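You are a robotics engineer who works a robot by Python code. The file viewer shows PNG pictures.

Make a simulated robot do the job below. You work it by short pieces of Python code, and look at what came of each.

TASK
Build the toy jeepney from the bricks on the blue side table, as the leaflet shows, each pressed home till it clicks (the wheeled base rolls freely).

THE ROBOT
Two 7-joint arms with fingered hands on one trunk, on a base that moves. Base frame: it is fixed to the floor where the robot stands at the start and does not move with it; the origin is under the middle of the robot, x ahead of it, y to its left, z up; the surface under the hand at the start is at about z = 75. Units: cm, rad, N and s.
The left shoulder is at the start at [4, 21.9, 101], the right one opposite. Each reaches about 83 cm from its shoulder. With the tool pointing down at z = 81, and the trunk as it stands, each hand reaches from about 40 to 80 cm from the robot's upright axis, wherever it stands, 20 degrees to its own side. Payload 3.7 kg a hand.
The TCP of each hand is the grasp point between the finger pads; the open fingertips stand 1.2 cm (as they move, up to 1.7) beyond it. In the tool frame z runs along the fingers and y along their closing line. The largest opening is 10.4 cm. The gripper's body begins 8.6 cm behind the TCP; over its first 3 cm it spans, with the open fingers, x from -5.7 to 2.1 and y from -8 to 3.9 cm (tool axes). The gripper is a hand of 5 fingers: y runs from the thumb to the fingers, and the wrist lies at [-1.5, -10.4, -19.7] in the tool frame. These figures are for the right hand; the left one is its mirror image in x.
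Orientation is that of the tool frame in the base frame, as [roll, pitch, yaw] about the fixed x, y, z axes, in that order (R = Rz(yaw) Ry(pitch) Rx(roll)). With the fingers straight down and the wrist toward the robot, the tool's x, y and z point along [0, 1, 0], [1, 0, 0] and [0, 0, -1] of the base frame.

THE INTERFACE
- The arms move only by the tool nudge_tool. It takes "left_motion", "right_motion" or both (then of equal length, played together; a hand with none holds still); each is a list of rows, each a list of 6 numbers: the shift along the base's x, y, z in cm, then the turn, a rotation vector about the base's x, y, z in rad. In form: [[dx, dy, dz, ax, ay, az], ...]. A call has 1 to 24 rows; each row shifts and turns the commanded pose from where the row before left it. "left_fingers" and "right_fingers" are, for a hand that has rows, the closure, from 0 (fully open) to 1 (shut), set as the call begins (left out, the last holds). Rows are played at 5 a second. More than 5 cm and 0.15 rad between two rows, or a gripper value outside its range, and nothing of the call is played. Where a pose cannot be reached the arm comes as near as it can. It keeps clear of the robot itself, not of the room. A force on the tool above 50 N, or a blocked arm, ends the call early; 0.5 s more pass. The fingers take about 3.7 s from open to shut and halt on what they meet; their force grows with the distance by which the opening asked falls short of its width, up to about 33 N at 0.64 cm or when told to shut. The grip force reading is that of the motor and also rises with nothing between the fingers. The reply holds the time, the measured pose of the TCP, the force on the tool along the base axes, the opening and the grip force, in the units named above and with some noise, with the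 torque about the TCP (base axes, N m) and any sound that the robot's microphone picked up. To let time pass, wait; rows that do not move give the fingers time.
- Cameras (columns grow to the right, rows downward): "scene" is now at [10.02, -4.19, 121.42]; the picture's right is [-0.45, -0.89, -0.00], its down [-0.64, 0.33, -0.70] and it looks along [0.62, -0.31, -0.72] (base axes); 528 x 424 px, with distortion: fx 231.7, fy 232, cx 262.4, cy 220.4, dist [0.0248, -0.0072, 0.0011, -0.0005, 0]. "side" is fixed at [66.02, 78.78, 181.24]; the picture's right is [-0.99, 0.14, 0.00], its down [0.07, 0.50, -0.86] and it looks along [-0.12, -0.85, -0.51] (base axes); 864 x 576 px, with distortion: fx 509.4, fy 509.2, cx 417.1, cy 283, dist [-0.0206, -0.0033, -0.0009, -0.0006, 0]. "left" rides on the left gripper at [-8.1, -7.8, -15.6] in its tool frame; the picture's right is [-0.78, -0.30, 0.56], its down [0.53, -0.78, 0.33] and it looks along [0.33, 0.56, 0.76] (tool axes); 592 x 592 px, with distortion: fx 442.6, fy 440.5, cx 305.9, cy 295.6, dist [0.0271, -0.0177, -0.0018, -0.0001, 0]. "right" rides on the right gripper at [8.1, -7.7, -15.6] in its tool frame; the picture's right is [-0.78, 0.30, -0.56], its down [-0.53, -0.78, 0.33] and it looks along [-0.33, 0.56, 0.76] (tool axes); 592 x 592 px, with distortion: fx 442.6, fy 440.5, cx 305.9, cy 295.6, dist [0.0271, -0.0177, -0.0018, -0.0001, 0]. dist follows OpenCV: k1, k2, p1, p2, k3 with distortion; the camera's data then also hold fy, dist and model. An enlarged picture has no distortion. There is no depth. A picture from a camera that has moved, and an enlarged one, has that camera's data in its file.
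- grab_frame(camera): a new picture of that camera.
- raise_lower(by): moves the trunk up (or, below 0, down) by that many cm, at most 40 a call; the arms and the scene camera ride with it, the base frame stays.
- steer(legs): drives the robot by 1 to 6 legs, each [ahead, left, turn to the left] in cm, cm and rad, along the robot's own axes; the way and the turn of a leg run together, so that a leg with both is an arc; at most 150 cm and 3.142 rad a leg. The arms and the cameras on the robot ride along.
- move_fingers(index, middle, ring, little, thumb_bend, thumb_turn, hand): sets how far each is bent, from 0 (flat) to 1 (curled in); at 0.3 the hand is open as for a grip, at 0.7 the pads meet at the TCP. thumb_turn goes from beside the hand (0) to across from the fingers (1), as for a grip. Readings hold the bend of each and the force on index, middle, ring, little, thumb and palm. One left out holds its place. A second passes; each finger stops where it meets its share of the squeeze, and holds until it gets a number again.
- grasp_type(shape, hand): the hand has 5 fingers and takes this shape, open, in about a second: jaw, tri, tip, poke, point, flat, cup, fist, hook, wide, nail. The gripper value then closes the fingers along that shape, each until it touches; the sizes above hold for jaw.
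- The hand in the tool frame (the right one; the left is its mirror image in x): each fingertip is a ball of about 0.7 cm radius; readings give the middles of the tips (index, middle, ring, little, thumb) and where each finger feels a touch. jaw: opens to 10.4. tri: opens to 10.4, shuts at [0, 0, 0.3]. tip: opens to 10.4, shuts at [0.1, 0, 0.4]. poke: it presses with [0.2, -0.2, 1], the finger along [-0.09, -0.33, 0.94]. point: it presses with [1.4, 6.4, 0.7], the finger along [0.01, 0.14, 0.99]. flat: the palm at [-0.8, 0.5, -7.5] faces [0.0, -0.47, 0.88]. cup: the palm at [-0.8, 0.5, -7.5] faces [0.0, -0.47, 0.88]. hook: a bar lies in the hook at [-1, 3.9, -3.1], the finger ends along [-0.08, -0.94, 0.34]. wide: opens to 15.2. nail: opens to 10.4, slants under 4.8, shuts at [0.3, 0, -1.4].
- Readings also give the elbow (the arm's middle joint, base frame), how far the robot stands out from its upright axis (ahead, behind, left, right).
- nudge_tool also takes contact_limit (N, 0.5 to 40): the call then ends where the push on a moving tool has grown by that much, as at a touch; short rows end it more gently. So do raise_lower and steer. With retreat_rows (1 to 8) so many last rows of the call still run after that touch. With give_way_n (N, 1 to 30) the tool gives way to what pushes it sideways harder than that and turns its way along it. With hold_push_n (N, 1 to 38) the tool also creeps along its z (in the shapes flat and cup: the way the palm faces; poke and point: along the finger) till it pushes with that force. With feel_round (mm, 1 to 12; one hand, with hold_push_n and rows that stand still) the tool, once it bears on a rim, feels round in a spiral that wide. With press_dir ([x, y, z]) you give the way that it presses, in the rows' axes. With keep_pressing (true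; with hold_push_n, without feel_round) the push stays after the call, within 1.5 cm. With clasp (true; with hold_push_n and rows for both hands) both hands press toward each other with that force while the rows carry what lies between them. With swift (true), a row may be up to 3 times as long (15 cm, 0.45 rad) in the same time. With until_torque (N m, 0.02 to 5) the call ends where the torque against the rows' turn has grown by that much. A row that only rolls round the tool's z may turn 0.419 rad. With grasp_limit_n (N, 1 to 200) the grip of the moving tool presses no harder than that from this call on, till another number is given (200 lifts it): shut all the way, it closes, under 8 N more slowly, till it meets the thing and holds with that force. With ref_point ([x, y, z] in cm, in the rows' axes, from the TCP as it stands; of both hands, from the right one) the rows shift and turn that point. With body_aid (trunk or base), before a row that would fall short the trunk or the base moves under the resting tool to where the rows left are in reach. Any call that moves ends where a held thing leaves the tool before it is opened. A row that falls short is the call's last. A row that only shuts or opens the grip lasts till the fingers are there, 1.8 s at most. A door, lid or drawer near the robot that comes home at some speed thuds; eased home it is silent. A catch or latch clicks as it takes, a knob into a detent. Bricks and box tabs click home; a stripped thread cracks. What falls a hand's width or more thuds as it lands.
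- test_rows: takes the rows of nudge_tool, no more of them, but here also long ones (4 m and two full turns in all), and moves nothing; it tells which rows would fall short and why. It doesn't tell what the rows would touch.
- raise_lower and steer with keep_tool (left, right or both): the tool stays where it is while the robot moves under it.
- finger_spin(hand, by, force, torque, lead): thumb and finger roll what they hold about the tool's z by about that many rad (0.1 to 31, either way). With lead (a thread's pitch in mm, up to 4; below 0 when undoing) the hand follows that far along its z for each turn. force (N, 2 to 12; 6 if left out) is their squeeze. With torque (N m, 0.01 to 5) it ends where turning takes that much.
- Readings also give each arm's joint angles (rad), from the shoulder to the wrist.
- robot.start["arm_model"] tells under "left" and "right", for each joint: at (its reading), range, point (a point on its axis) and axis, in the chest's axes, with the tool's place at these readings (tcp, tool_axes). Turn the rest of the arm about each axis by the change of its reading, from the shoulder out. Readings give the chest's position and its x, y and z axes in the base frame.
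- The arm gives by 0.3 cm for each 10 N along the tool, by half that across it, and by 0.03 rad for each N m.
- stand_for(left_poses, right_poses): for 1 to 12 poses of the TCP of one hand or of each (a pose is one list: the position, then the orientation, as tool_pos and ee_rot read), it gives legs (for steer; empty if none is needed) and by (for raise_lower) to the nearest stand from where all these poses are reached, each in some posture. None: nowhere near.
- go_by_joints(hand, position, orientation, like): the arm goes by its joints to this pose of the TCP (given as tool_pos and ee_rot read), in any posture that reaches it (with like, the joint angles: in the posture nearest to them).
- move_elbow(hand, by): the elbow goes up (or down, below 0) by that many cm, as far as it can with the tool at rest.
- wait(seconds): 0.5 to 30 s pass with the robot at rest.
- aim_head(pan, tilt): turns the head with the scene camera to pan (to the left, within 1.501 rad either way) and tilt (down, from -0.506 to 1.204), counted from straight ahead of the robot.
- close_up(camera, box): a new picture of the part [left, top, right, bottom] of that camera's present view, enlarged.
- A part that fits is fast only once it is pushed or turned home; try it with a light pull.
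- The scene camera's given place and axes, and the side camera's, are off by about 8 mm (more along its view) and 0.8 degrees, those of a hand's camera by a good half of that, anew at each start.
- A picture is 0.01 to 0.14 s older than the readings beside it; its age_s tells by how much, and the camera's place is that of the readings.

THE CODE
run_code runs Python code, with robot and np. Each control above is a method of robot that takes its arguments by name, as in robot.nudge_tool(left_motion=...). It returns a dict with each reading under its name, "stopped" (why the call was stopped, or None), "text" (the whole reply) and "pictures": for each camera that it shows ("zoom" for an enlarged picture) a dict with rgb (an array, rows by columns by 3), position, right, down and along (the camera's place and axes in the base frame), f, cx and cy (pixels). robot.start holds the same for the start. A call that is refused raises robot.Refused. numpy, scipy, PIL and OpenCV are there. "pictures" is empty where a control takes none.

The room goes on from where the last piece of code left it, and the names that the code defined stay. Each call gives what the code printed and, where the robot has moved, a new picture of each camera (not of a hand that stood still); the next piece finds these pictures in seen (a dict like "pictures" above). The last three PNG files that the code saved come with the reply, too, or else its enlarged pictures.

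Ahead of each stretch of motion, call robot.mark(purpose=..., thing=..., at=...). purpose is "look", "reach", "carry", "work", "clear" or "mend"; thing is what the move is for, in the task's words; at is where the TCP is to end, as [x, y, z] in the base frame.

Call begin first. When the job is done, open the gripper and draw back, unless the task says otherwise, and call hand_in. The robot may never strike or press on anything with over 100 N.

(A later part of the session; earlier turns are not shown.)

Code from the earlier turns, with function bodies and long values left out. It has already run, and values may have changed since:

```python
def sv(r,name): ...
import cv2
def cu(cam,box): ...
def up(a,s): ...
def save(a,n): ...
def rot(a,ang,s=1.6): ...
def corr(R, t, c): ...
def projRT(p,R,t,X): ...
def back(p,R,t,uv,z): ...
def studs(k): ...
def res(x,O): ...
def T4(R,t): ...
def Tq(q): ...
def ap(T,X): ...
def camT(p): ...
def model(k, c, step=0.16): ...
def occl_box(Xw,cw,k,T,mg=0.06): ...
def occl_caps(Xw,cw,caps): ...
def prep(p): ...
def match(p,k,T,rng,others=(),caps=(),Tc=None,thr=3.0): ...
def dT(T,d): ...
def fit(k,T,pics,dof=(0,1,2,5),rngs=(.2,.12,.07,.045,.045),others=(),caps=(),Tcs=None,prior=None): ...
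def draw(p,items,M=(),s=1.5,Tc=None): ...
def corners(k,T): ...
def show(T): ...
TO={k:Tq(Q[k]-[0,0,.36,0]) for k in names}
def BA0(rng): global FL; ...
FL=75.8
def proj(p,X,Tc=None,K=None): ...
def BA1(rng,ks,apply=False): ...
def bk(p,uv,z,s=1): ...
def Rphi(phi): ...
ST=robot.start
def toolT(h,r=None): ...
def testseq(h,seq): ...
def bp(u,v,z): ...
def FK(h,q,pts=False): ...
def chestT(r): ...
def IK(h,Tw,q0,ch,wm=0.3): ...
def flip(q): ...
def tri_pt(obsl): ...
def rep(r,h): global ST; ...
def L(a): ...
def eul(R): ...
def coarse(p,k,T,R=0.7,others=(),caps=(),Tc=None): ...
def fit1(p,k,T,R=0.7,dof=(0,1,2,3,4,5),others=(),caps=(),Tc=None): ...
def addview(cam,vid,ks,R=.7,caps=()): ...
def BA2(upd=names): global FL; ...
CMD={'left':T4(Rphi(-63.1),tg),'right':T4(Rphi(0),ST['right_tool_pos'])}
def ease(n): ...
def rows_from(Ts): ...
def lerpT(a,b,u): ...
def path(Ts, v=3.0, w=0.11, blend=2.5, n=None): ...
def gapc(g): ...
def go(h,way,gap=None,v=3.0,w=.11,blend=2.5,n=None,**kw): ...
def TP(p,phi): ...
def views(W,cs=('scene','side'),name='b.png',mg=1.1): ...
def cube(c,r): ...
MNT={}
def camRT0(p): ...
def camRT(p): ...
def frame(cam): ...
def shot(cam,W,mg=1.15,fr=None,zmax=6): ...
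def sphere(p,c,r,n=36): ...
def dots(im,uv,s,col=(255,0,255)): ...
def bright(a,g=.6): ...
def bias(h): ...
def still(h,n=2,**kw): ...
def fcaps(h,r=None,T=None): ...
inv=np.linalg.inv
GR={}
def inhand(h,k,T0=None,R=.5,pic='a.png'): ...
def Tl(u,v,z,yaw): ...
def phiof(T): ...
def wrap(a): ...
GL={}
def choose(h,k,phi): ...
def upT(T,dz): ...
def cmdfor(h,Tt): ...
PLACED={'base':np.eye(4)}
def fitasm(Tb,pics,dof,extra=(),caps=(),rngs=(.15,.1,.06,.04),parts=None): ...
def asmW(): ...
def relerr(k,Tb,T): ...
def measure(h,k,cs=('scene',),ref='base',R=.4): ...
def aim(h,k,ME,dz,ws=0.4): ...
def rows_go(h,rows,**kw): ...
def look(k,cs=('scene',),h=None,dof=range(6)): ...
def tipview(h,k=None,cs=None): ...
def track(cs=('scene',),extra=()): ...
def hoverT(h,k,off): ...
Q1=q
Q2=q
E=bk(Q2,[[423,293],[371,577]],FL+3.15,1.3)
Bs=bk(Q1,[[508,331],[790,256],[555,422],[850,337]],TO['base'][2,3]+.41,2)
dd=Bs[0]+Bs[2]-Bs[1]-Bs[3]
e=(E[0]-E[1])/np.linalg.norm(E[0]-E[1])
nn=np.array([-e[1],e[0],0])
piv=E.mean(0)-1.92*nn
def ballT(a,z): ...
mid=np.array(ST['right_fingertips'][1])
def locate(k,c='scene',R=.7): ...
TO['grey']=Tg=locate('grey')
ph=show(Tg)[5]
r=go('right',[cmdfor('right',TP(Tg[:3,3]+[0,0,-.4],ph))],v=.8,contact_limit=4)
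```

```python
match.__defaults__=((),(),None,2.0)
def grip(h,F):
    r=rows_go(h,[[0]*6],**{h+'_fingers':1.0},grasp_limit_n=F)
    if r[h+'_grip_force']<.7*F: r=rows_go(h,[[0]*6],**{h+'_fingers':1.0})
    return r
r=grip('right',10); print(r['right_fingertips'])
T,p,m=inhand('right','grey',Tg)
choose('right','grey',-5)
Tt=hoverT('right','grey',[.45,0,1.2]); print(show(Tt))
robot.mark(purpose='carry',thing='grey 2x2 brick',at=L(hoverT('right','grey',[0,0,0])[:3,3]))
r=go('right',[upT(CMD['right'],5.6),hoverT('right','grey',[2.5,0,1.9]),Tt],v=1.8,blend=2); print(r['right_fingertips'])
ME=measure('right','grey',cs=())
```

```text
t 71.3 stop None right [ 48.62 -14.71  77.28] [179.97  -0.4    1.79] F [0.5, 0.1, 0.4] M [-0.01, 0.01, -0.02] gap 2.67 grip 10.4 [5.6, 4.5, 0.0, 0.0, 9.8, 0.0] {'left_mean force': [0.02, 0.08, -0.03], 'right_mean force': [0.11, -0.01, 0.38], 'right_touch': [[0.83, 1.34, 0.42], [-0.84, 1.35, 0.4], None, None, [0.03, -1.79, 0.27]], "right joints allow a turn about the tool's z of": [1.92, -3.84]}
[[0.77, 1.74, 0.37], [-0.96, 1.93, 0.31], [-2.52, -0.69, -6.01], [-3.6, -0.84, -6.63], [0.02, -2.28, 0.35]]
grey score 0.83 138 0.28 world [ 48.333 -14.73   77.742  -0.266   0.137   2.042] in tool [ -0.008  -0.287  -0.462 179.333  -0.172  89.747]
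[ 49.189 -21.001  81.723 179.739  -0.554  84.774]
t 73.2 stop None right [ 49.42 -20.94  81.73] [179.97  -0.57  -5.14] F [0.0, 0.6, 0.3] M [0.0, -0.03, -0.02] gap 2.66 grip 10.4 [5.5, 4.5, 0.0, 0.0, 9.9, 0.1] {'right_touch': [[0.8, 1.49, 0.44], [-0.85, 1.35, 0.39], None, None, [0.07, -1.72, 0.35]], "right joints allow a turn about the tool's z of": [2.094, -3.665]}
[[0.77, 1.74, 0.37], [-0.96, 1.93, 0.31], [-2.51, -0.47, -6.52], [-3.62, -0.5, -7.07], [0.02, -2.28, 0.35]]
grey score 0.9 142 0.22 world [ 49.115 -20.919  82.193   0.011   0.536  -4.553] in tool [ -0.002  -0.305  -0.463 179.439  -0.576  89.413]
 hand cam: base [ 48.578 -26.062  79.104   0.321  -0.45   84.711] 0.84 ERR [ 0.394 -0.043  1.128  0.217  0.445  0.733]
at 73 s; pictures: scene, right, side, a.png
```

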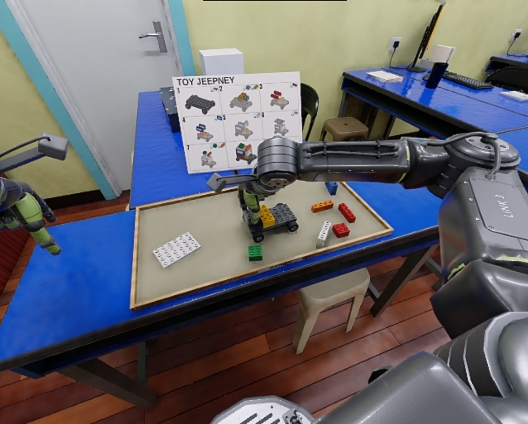

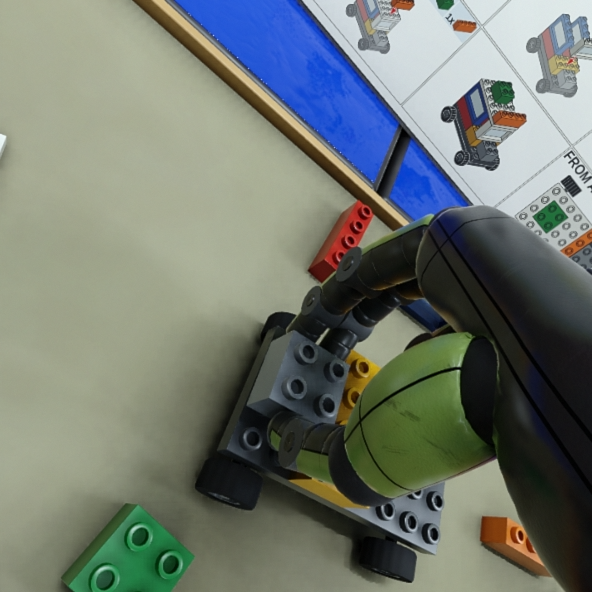

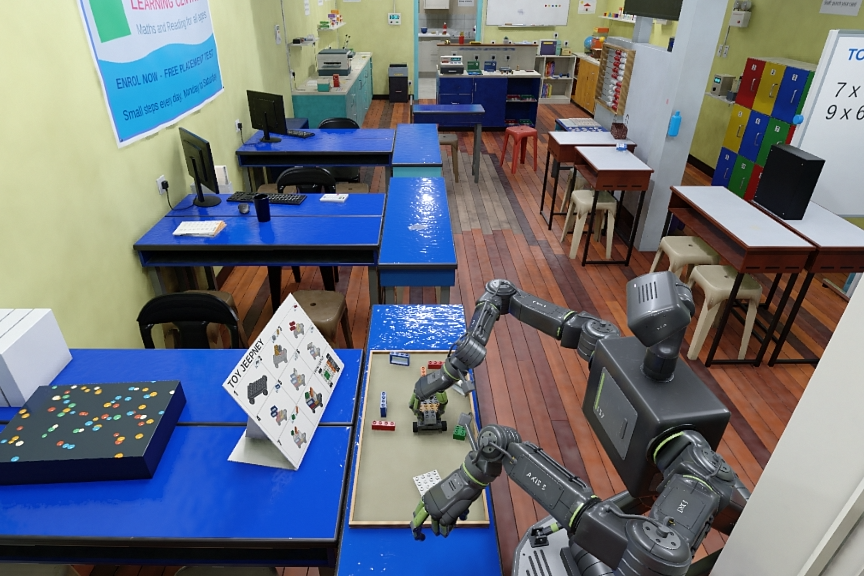

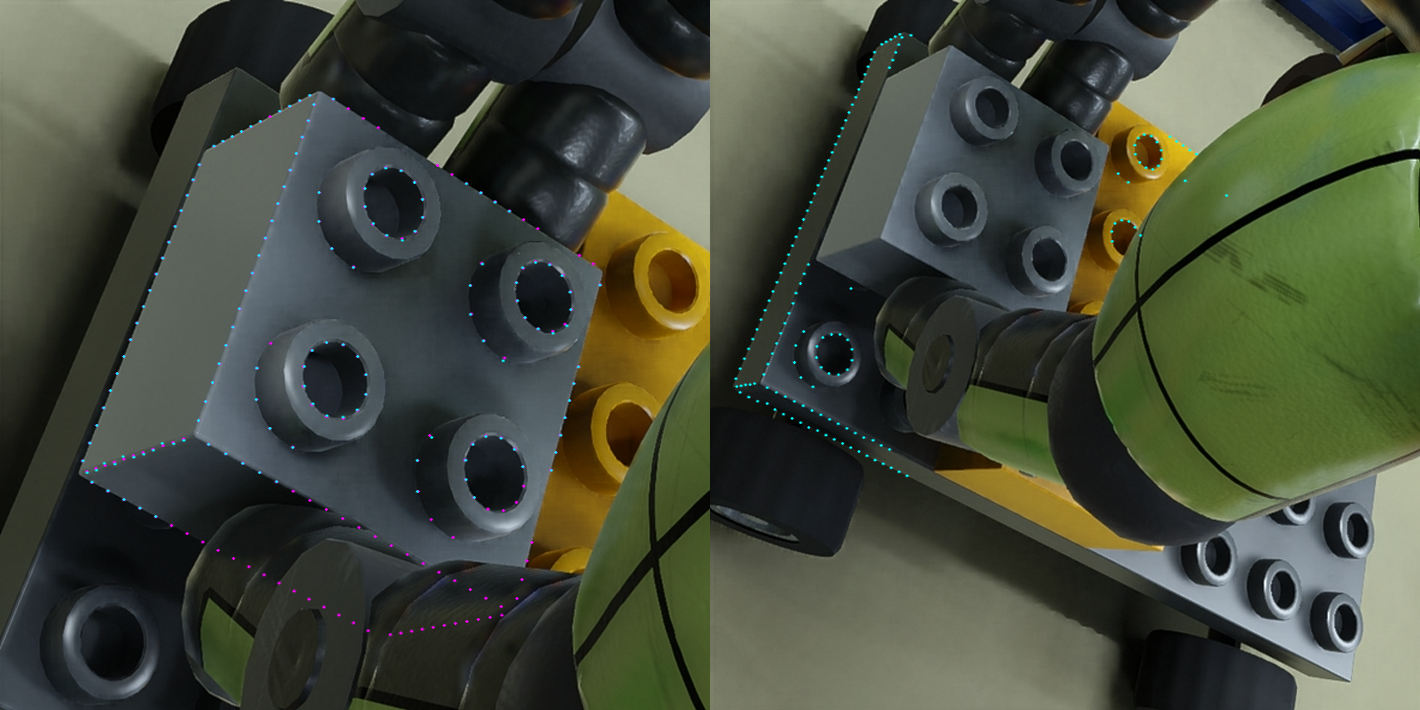

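```python
POLY=np.array([(322,455),(340,415),(370,362),(412,330),(408,250),(445,198),(600,240),(600,600),(532,600),(492,473),(400,523),(345,512)],np.float32)
_match=match
def match(p,k,T,rng,others=(),caps=(),Tc=None,thr=2.0):
    if p['cam'] in MNT: caps=[c for c in caps if c[2]<1.9]
    m=_match(p,k,T,rng,others,caps,Tc,thr)
    if p['cam'] in MNT and len(m['uv']):
        u=(m['uv']-[p['cx'],p['cy']])/p['f']*441.5+[305.9,295.6]
        if p['cam']=='left': u=np.c_[622-u[:,0],u[:,1]-10]
        ok=np.array([cv2.pointPolygonTest(POLY,(float(a),float(b)),False)<0 for a,b in u])
        for key in('X','co','kind','uv','n','w','off'): m[key]=m[key][ok]
    return m
ME=measure('right','grey',cs=())
def aim(h,k,ME,dz,off=(0,0),ws=0.4):
    Tb,T,e=ME['hand']; g=GL[k].copy(); g[:3,3]+=[off[0],off[1],dz]
    oth=[v[2] for c,v in ME.items() if c!='hand']
    if oth and ws: g[:2,3]-=ws*(np.mean(oth,0)[:2]-e[:2])
    return cmdfor(h,Tb@g@inv(GR[h]))
r=go('right',[aim('right','grey',ME,.52,(.07,0))],n=3,contact_limit=4)
ME=measure('right','grey',cs=('side',))
```

```text
grey score 0.91 149 0.24 world [ 49.116 -20.921  82.191   0.008   0.512  -4.542] in tool [ -0.003  -0.304  -0.462 179.436  -0.552  89.402]
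 hand cam: base [ 48.589 -26.068  79.11    0.377  -0.22   84.797] 0.84 ERR [ 0.386 -0.039  1.142  0.136  0.217  0.66 ]
t 74.3 stop None right [ 49.25 -21.32  80.99] [179.68  -0.74  -6.  ] F [-0.1, -0.5, -0.4] M [0.01, -0.03, -0.01] gap 2.66 grip 10.0 [5.4, 4.6, 0.1, 0.0, 9.9, 0.1] {'right_touch': [[0.8, 1.35, 0.44], [-0.93, 1.37, 0.35], None, None, [0.01, -1.69, 0.36]], "right joints allow a turn about the tool's z of": [2.269, -3.84]}
grey score 0.92 150 0.24 world [ 48.944 -21.296  81.452   0.159   0.247  -5.402] in tool [ -0.002  -0.305  -0.463 179.418  -0.575  89.401]
 hand cam: base [ 48.518 -26.078  79.002   0.223  -0.193  84.796] 0.83 ERR [ 0.01   0.019  0.513  0.023  0.033 -0.198]
  side : base [ 48.614 -26.202  78.945   0.      0.     84.791] ERR [0.013 0.028 0.513 0.023 0.033 0.22 ] 141
at 74 s; pictures: scene, right, side, a.png, b.png
```

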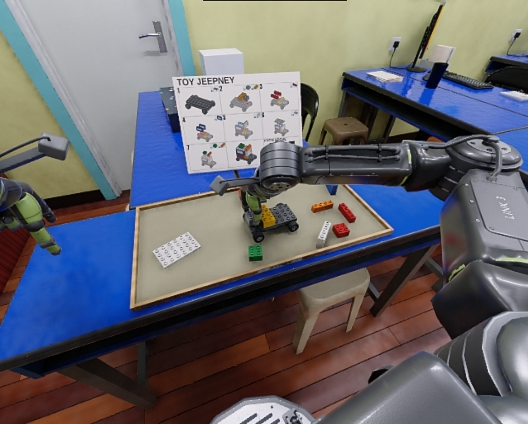

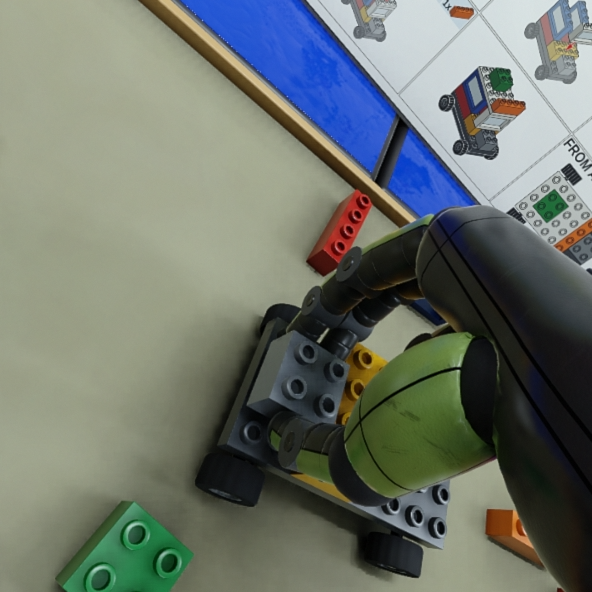

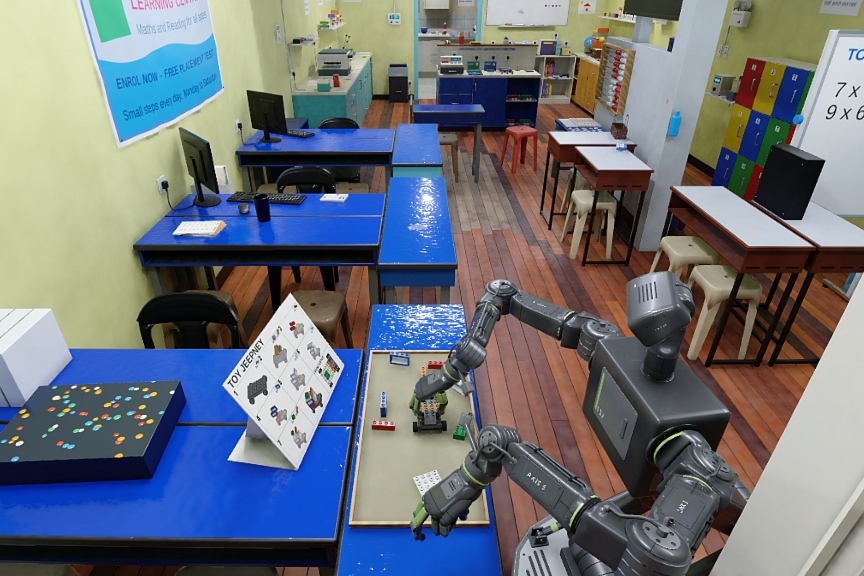

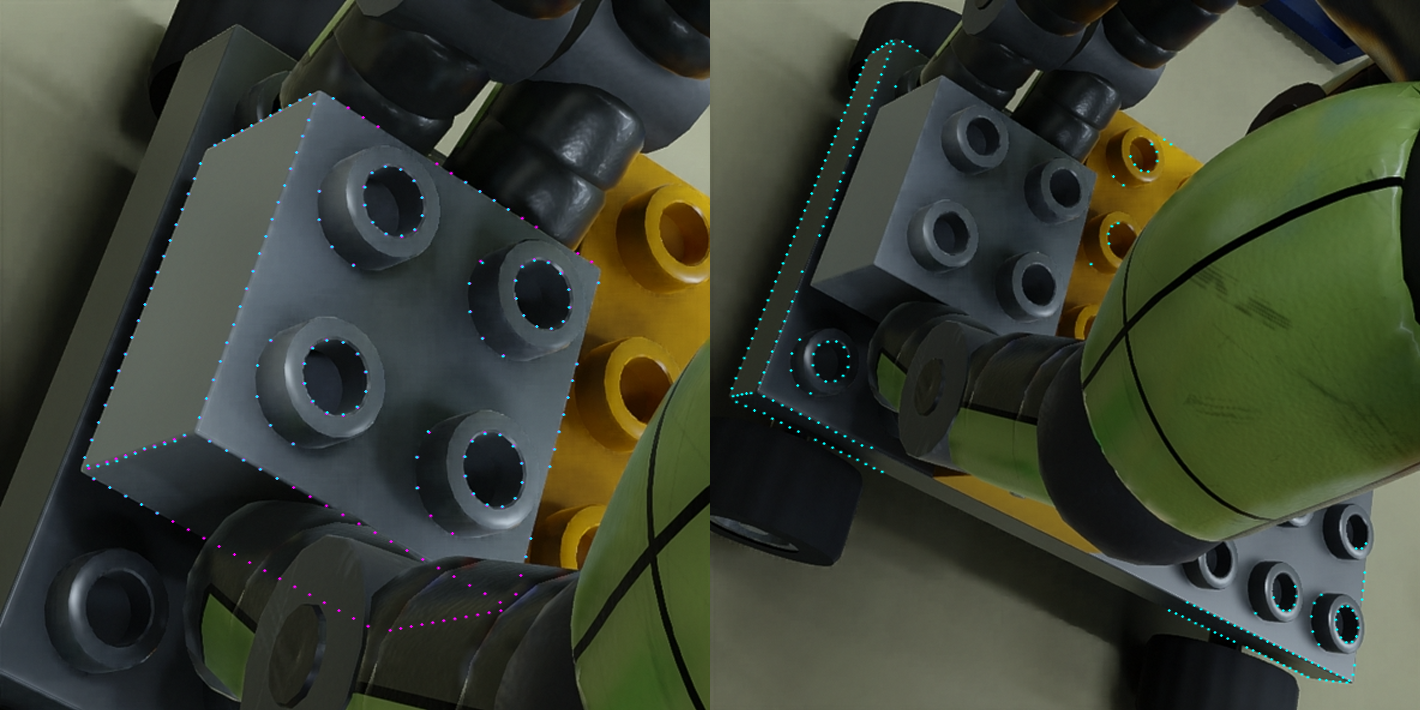

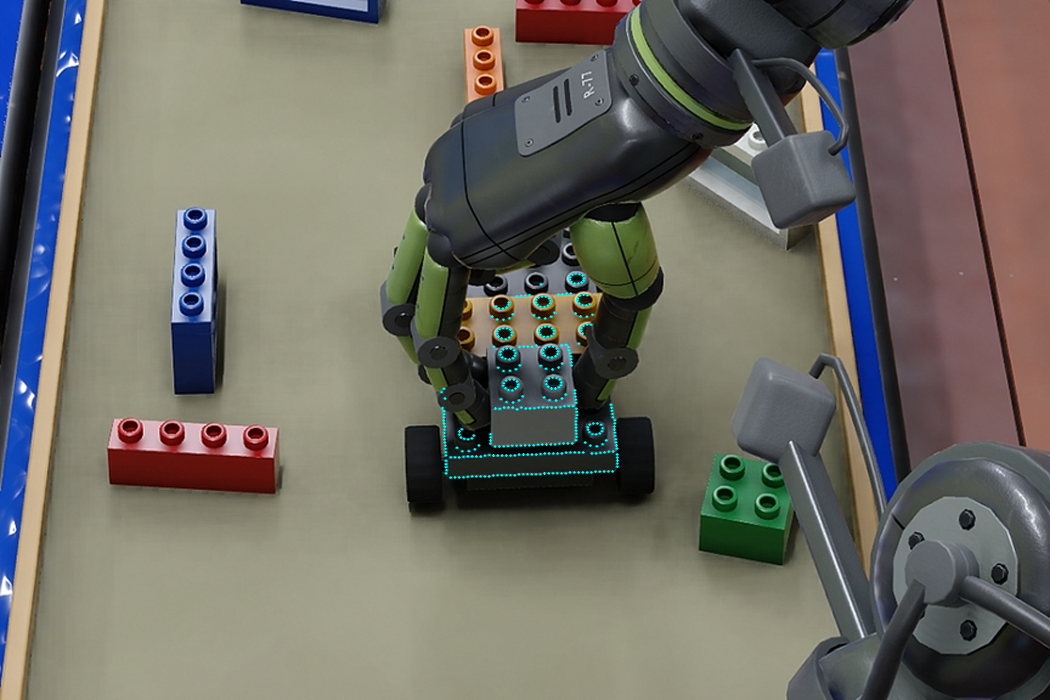

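```python
robot.mark(purpose='work',thing='grey 2x2 brick',at=L(toolT('right')[:3,3]-[0,0,.5]))
r=rows_go('right',[[0,0,-.16,0,0,0]]*10,contact_limit=22,right_fingers=1.0,grasp_limit_n=15)
ME=measure('right','grey',cs=('side',))
```

```text
t 76.7 stop None right [ 49.3  -21.17  80.47] [179.39  -0.92  -6.  ] F [-2.2, 0.0, 18.8] M [0.03, 0.27, -0.02] gap 2.56 grip 15.6 [7.8, 7.0, 0.0, 0.0, 24.5, 0.0] {'right_touch': [[0.9, 1.32, 0.38], [-0.87, 1.3, 0.32], None, None, [0.09, -2.14, 0.65]], "right joints allow a turn about the tool's z of": [1.92, -3.84]}
grey score 0.77 146 0.33 world [ 48.92  -21.144  81.038  -2.014  -0.742  -4.826] in tool [ -0.004  -0.374  -0.572 177.082   0.117  88.81 ]
 hand cam: base [ 48.508 -25.957  78.962   0.361  -0.103  85.027] 0.87 ERR [ 0.035  0.02   0.147 -1.106  2.117  0.128]
  side : base [ 48.621 -25.971  78.945   0.      0.     85.074] ERR [ 0.037  0.022  0.147 -1.112  2.113  0.496] 143
at 77 s; pictures: scene, right, side, a.png, b.png
```

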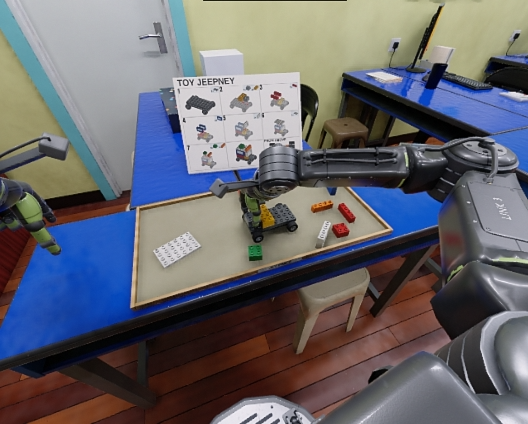

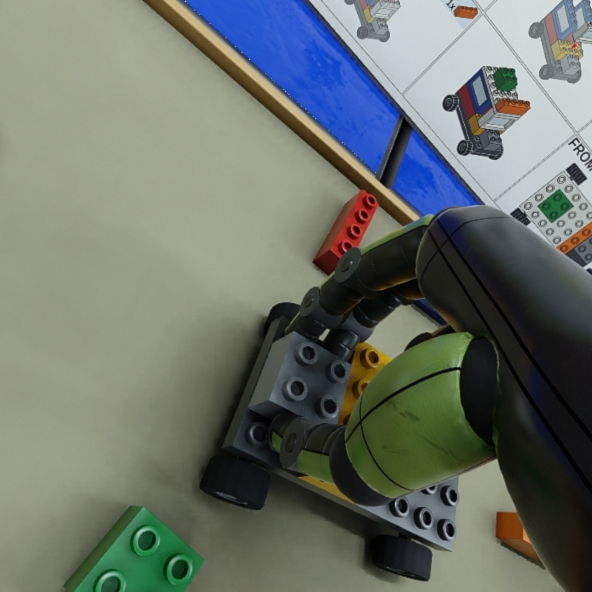

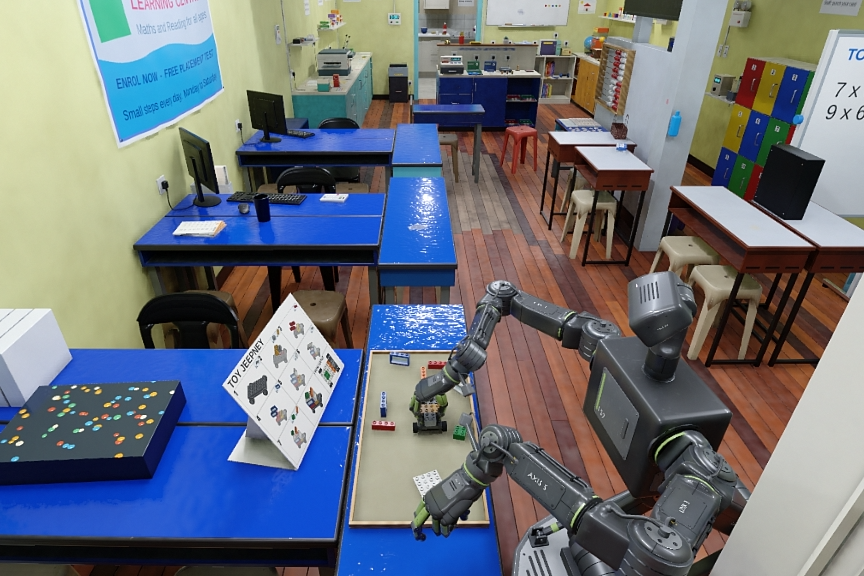

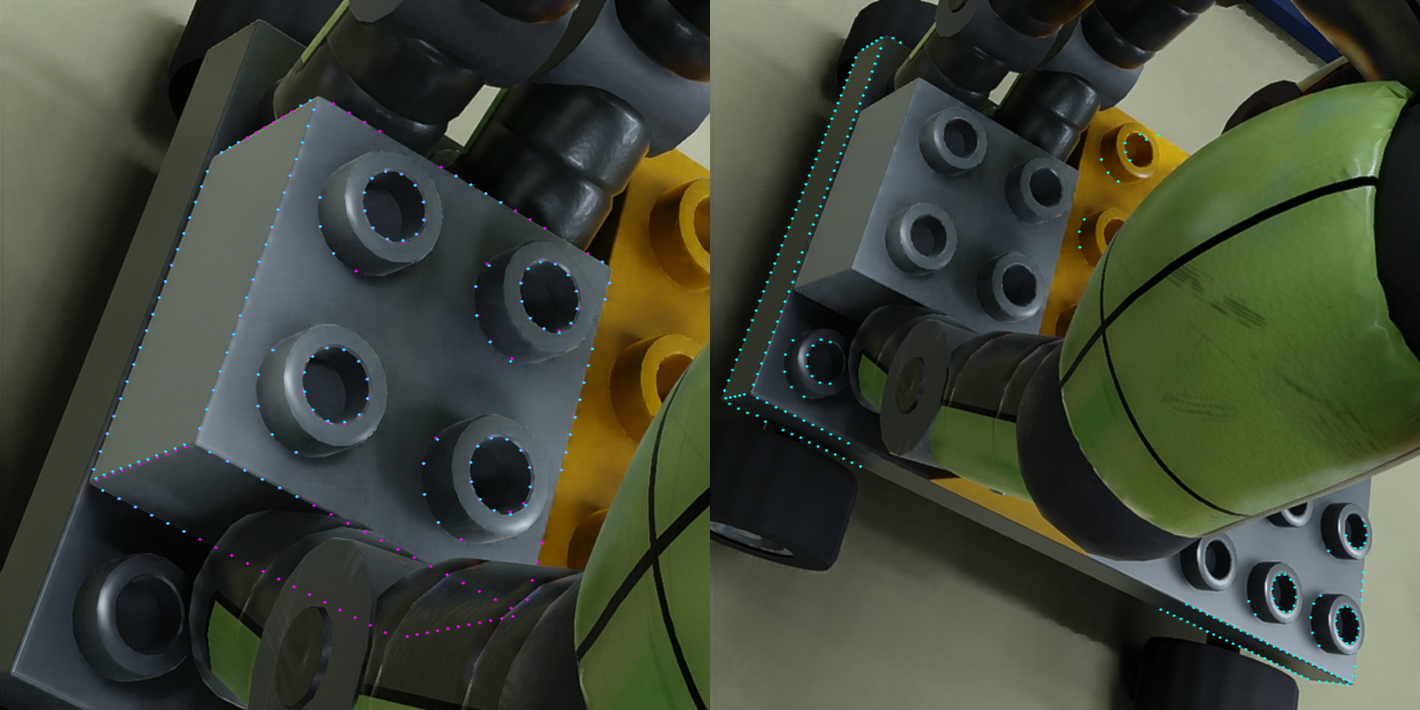

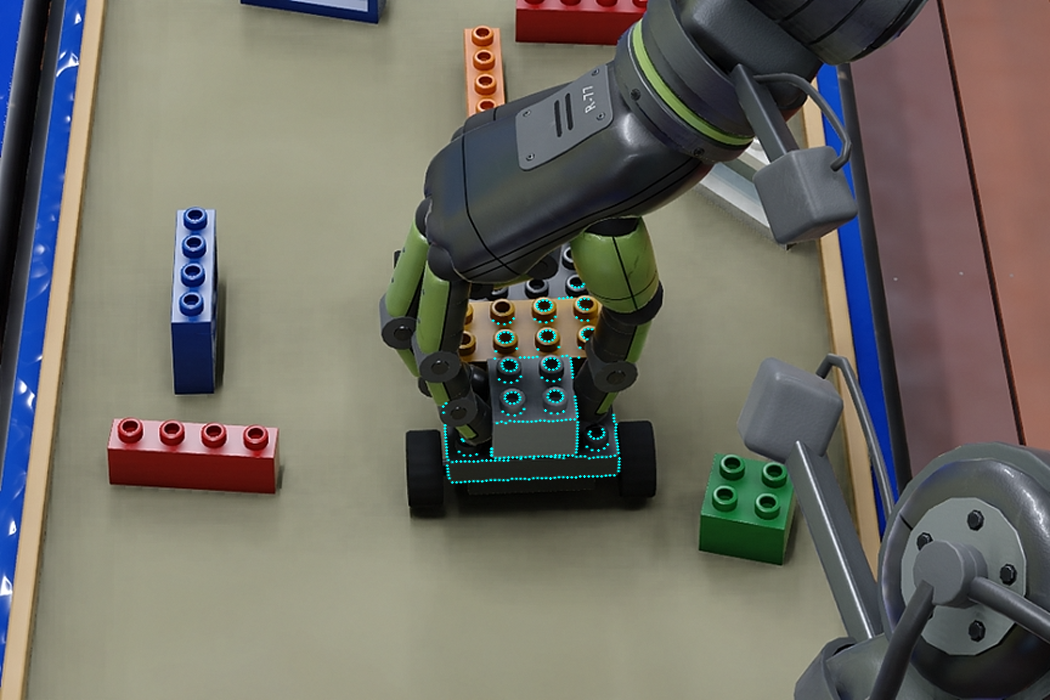

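```python
TO['base']=ME['side'][0]; u=TO['base'][:3,0]
T0=upT(CMD['right'],1.0); T1=T0.copy(); T1[:3,3]+=u*8.8
robot.mark(purpose='mend',thing='wheeled base',at=L(T1[:3,3]))
r=rows_go('right',[[0,0.03,.5,0,0,0]]*2,right_fingers=1.0,grasp_limit_n=10)
r=go('right',[T1],v=1.2)
TO['base'][:3,3]+=u*8.8
r=rows_go('right',[[0]*6],right_fingers=gapc(4.1))
r=go('right',[upT(CMD['right'],2.6)],n=3)
track(('side',),[('grey',TO['base']@GL['grey'])]); look('grey',('side','right'))
```

```text
t 77.5 stop None right [ 49.33 -21.06  80.56] [179.74  -0.74  -6.  ] F [0.0, 0.1, 4.0] M [-0.02, 0.0, 0.02] gap 2.53 grip 10.7 [5.7, 5.3, 0.0, 0.1, 11.7, 0.0] {'right_touch': [[0.87, 1.25, 0.4], [-0.84, 1.28, 0.27], None, None, [0.08, -1.86, 0.34]], "right joints allow a turn about the tool's z of": [2.269, -3.84]}
t 79.8 stop None right [ 50.04 -12.31  80.55] [179.62  -0.63  -5.89] F [-0.7, 0.0, 4.3] M [-0.01, 0.02, 0.02] gap 2.59 grip 9.8 [5.4, 5.5, 0.0, 0.0, 11.0, 0.1] {'right_touch': [[0.87, 1.27, 0.42], [-0.93, 1.27, 0.38], None, None, [-0.03, -1.82, 0.27]], "right joints allow a turn about the tool's z of": [1.92, -3.84]}
t 81.5 stop None right [ 50.06 -12.34  80.52] [179.79  -0.86  -6.06] F [-0.3, -0.8, -0.2] M [-0.02, 0.01, -0.01] gap 4.1 grip 0.0 [0.0, 0.0, 0.0, 0.0, 0.0, 0.0] {'left_mean force': [0.12, 0.26, 0.12], 'right_mean force': [0.36, 0.19, 0.54], "right joints allow a turn about the tool's z of": [1.92, -3.84]}
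t 82.6 stop None right [ 50.09 -12.42  83.  ] [179.79  -0.74  -6.06] F [0.2, 0.4, 0.1] M [0.0, -0.01, 0.0] gap 4.1 grip 0.0 [0.0, 0.0, 0.0, 0.1, 0.1, 0.0] {"right joints allow a turn about the tool's z of": [2.269, -3.84]}
base [ 49.375 -17.298  78.945   0.      0.     85.159] 0.84
  side base [ 49.374 -17.299  78.945   0.      0.     85.154] ERR [ 0.212 -0.     0.339 -0.811  2.169  0.286] 199
  right base [ 49.34  -17.129  78.955   0.246  -0.3    84.972] ERR [ 0.055  0.025  0.17  -0.99   1.966  0.029] 173
at 83 s; pictures: scene, right, side, b.png
```

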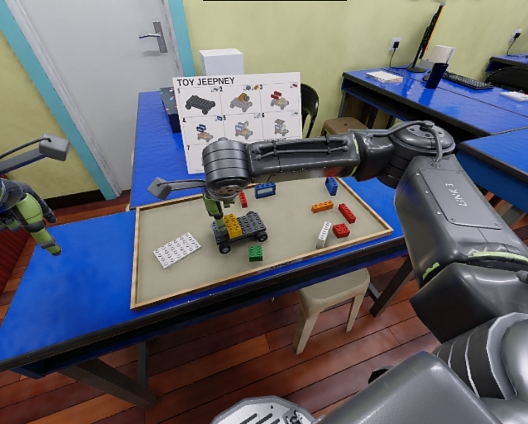

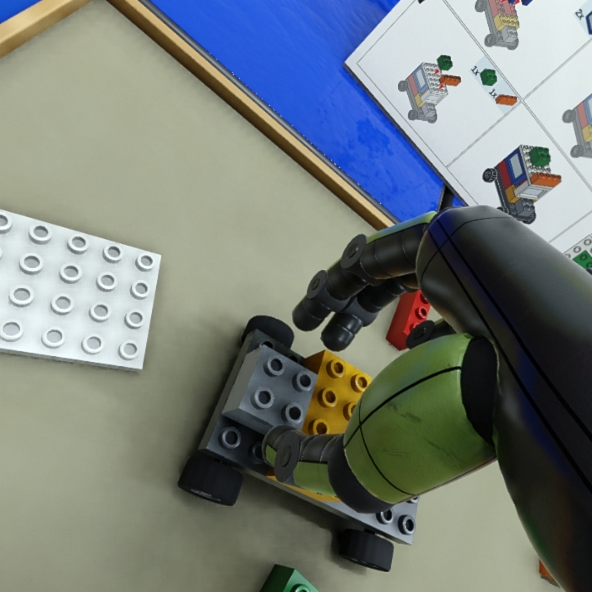

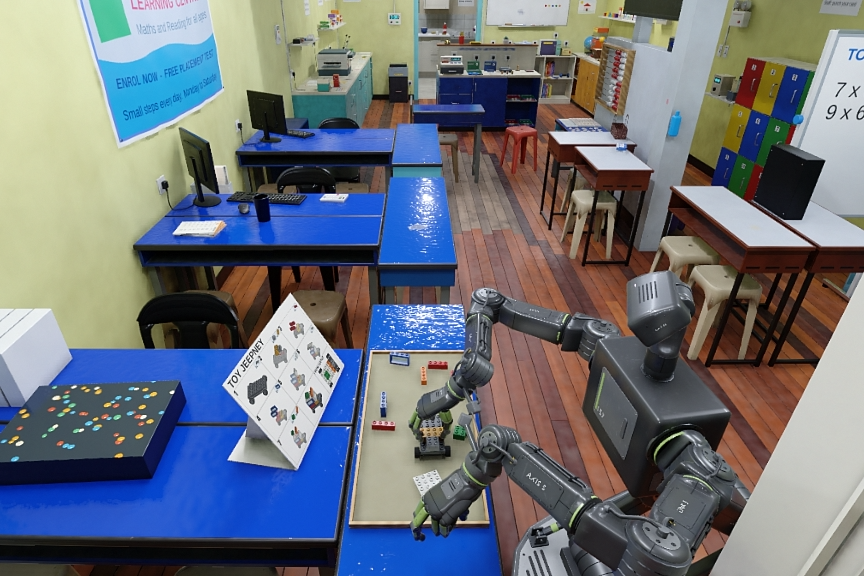

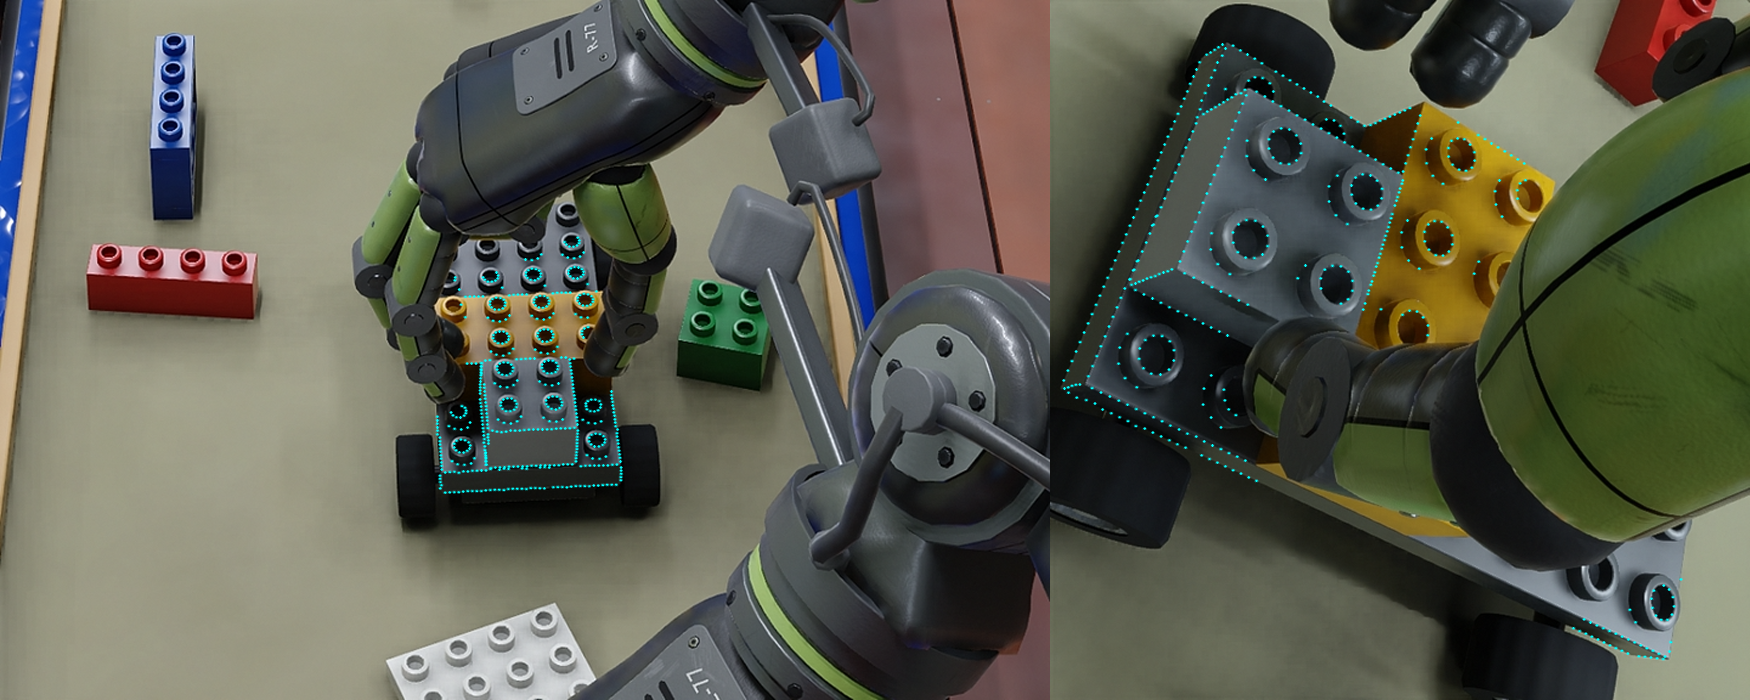

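```python
def bphi(): return show(TO['base'])[5]-90
def toppress(h,u,v,ztop,F,dphi=0,close=True,n=7,nhold=6):
    pp=ap(TO['base'],[u,v,ztop+.41+1.12+.45])
    if close: r=go(h,[cmdfor(h,TP(pp,bphi()+dphi))],gap=0,n=n,grasp_limit_n=12)
    else:
        T1=TP(pp,bphi()+dphi); r=go(h,[T1],n=n)
    r=rows_go(h,[[0,0,0,0,0,0]]*nhold,hold_push_n=F); print(np.array(r[h+'_fingertips'])[[0,1,4]]); return r
robot.mark(purpose='work',thing='grey 2x2 brick',at=L(ap(TO['base'],[4.6,-.2,3.45])))
r=toppress('right',4.6,-.2,1.92,18)
look('grey',('side','right'),dof=(2,3,4))
```

```text
t 84.4 stop None right [ 49.85 -12.87  82.9 ] [-179.85   -0.23   -5.03] F [-0.4, -0.5, 0.0] M [0.02, 0.0, 0.0] gap 0.02 grip 8.3 [0.0, 0.0, 0.1, 0.0, 0.1, 0.0] {"right joints allow a turn about the tool's z of": [2.269, -3.84]}
t 86.1 stop None right [ 50.14 -12.7   82.25] [179.05  -0.17  -4.51] F [0.9, -1.0, 17.0] M [0.04, -0.07, -0.03] gap 0.02 grip 12.2 [18.8, 0.1, 0.0, 0.0, 0.1, 0.0] {'left_mean force': [-0.08, -0.04, -0.09], 'right_mean force': [1.21, -0.02, 12.43], 'right_touch': [[0.59, 0.09, 0.75], None, None, None, None], "right joints allow a turn about the tool's z of": [1.92, -3.84], 'heard': 'click'}
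[[ 0.8   0.09  0.26]
 [-0.83  0.1   0.29]
 [ 0.03 -0.56  0.38]]
  side base [ 49.369 -17.362  78.945   0.      0.     85.075] ERR [ 0.    -0.     0.011 -0.223 -2.327 -0.008] 99
  right base [ 49.334 -17.593  78.884  -0.239   1.57   85.198] ERR [  0.004   0.001  -0.158   1.154 -11.696   0.152] 75
at 86 s; pictures: scene, right, side, b.png
```

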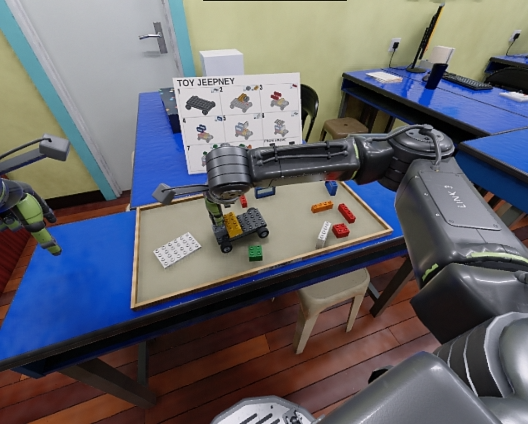

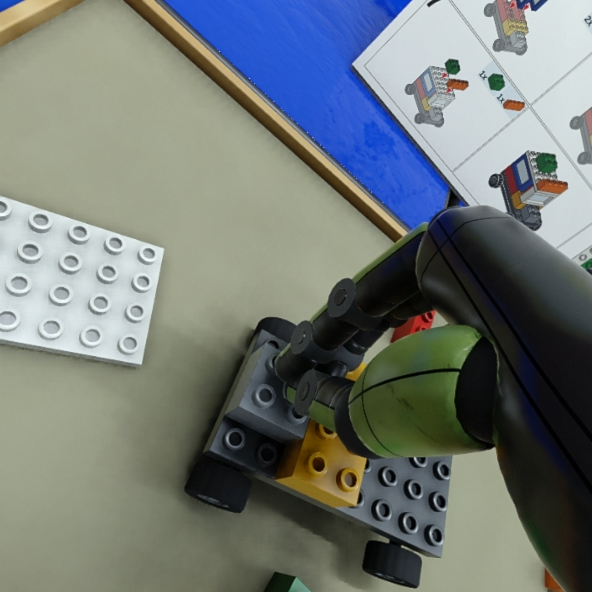

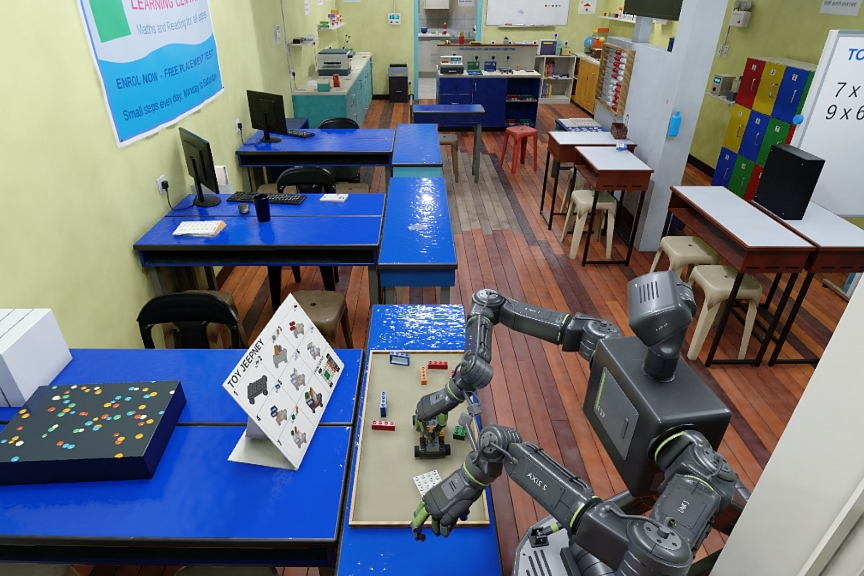

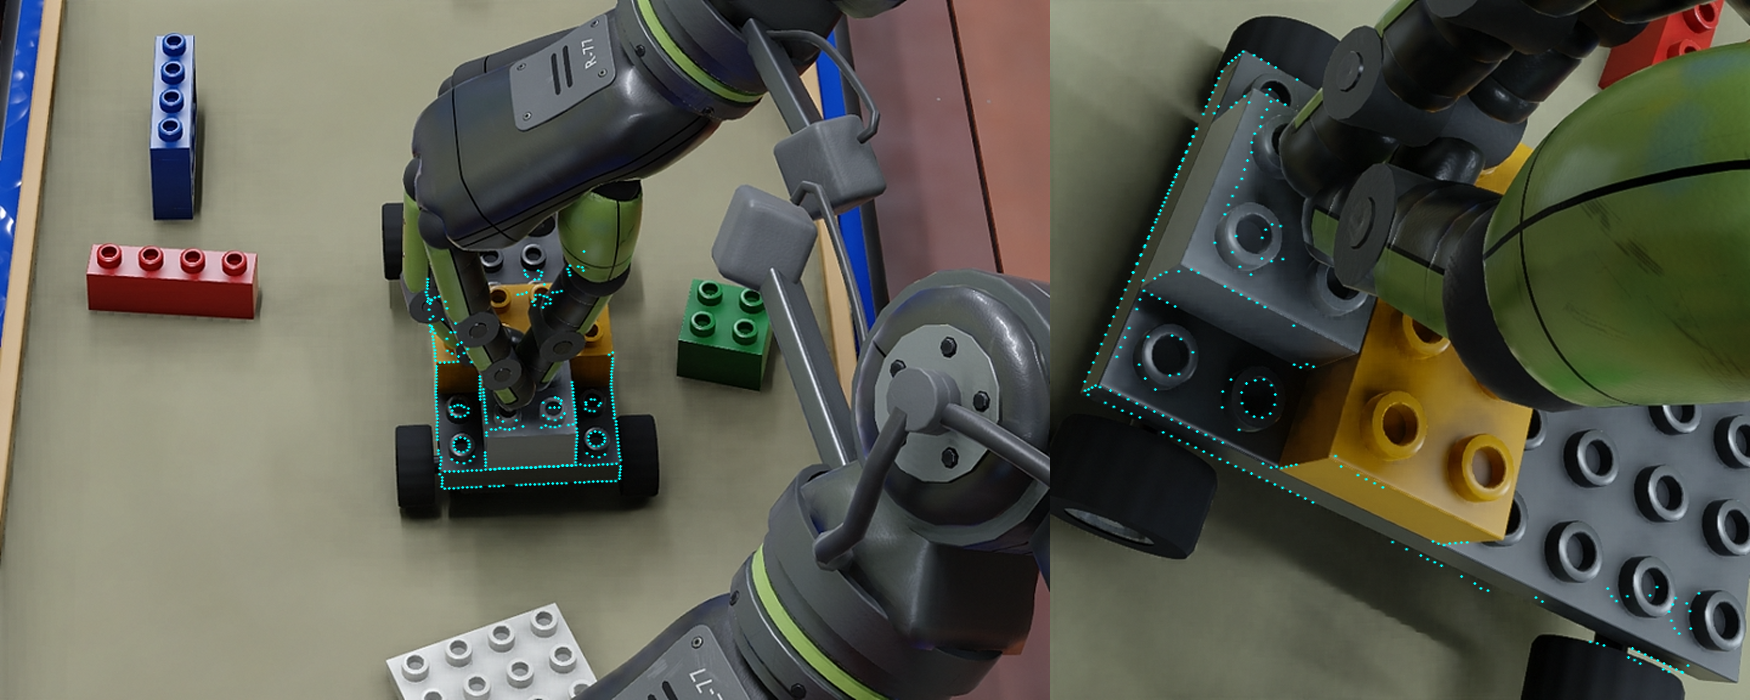

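```python
PLACED['grey']=GL['grey']
robot.mark(purpose='clear',thing='grey 2x2 brick',at=L(toolT('right')[:3,3]+[0,0,2]))
r=rows_go('right',[[0,0,z,0,0,0] for z in(.5,.45,.3,.3,.5,.9)]); CMD['right']=toolT('right')
Tg=TO['red1']; ph=show(Tg)[5]-90
robot.mark(purpose='reach',thing='red 1x4 brick',at=L(Tg[:3,3]-[0,0,.4]))
Th=TP(Tg[:3,3]+Rphi(ph)@[0,.25,-2.3],ph)
r=go('right',[upT(CMD['right'],2),upT(Th,5),Th],gap=2.7,v=2.8)
T,p,m=inhand('right','red1',Tg); print(r['right_fingertips'])
look('grey',('scene','side'),dof=(2,3,4))
views(cube(Tg[:3,3]+[0,-2,2],3.5),('scene',),'c.png')
```

```text
t 88.2 stop None right [ 49.83 -12.72  84.14] [179.85   0.17  -4.63] F [-0.8, 0.6, -0.3] M [-0.01, -0.01, 0.01] gap 0.02 grip 2.8 [0.0, 0.0, 0.0, 0.0, 0.0, 0.0] {"right joints allow a turn about the tool's z of": [2.269, -3.84]}
t 92.1 stop None right [ 61.69 -23.73  79.89] [-179.97   -0.11   77.25] F [0.0, -0.1, 0.7] M [-0.01, -0.02, -0.01] gap 2.74 grip 0.2 [0.0, 0.1, 0.1, 0.0, 0.0, 0.0] {"right joints allow a turn about the tool's z of": [3.316, -0.175]}
red1 score 0.88 184 0.19 world [ 61.551 -23.769  77.694  -0.131   0.125 167.115] in tool [  0.123  -0.067   2.196 179.835  -0.24    0.132]
[[0.87, 2.11, 0.34], [-0.77, 2.01, 0.45], [-2.48, -0.72, -5.48], [-3.71, -0.87, -6.21], [-0.05, -2.05, 0.3]]
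  scene base [ 49.349 -17.259  78.945   0.      0.     85.186] ERR [ 0.    -0.     0.016 -0.157  0.31   0.   ] 132
  side base [ 49.376 -17.272  78.945   0.      0.     85.138] ERR [-0.     0.     0.006  0.222 -0.11  -0.   ] 184
at 92 s; pictures: scene, right, side, a.png, b.png, c.png
```

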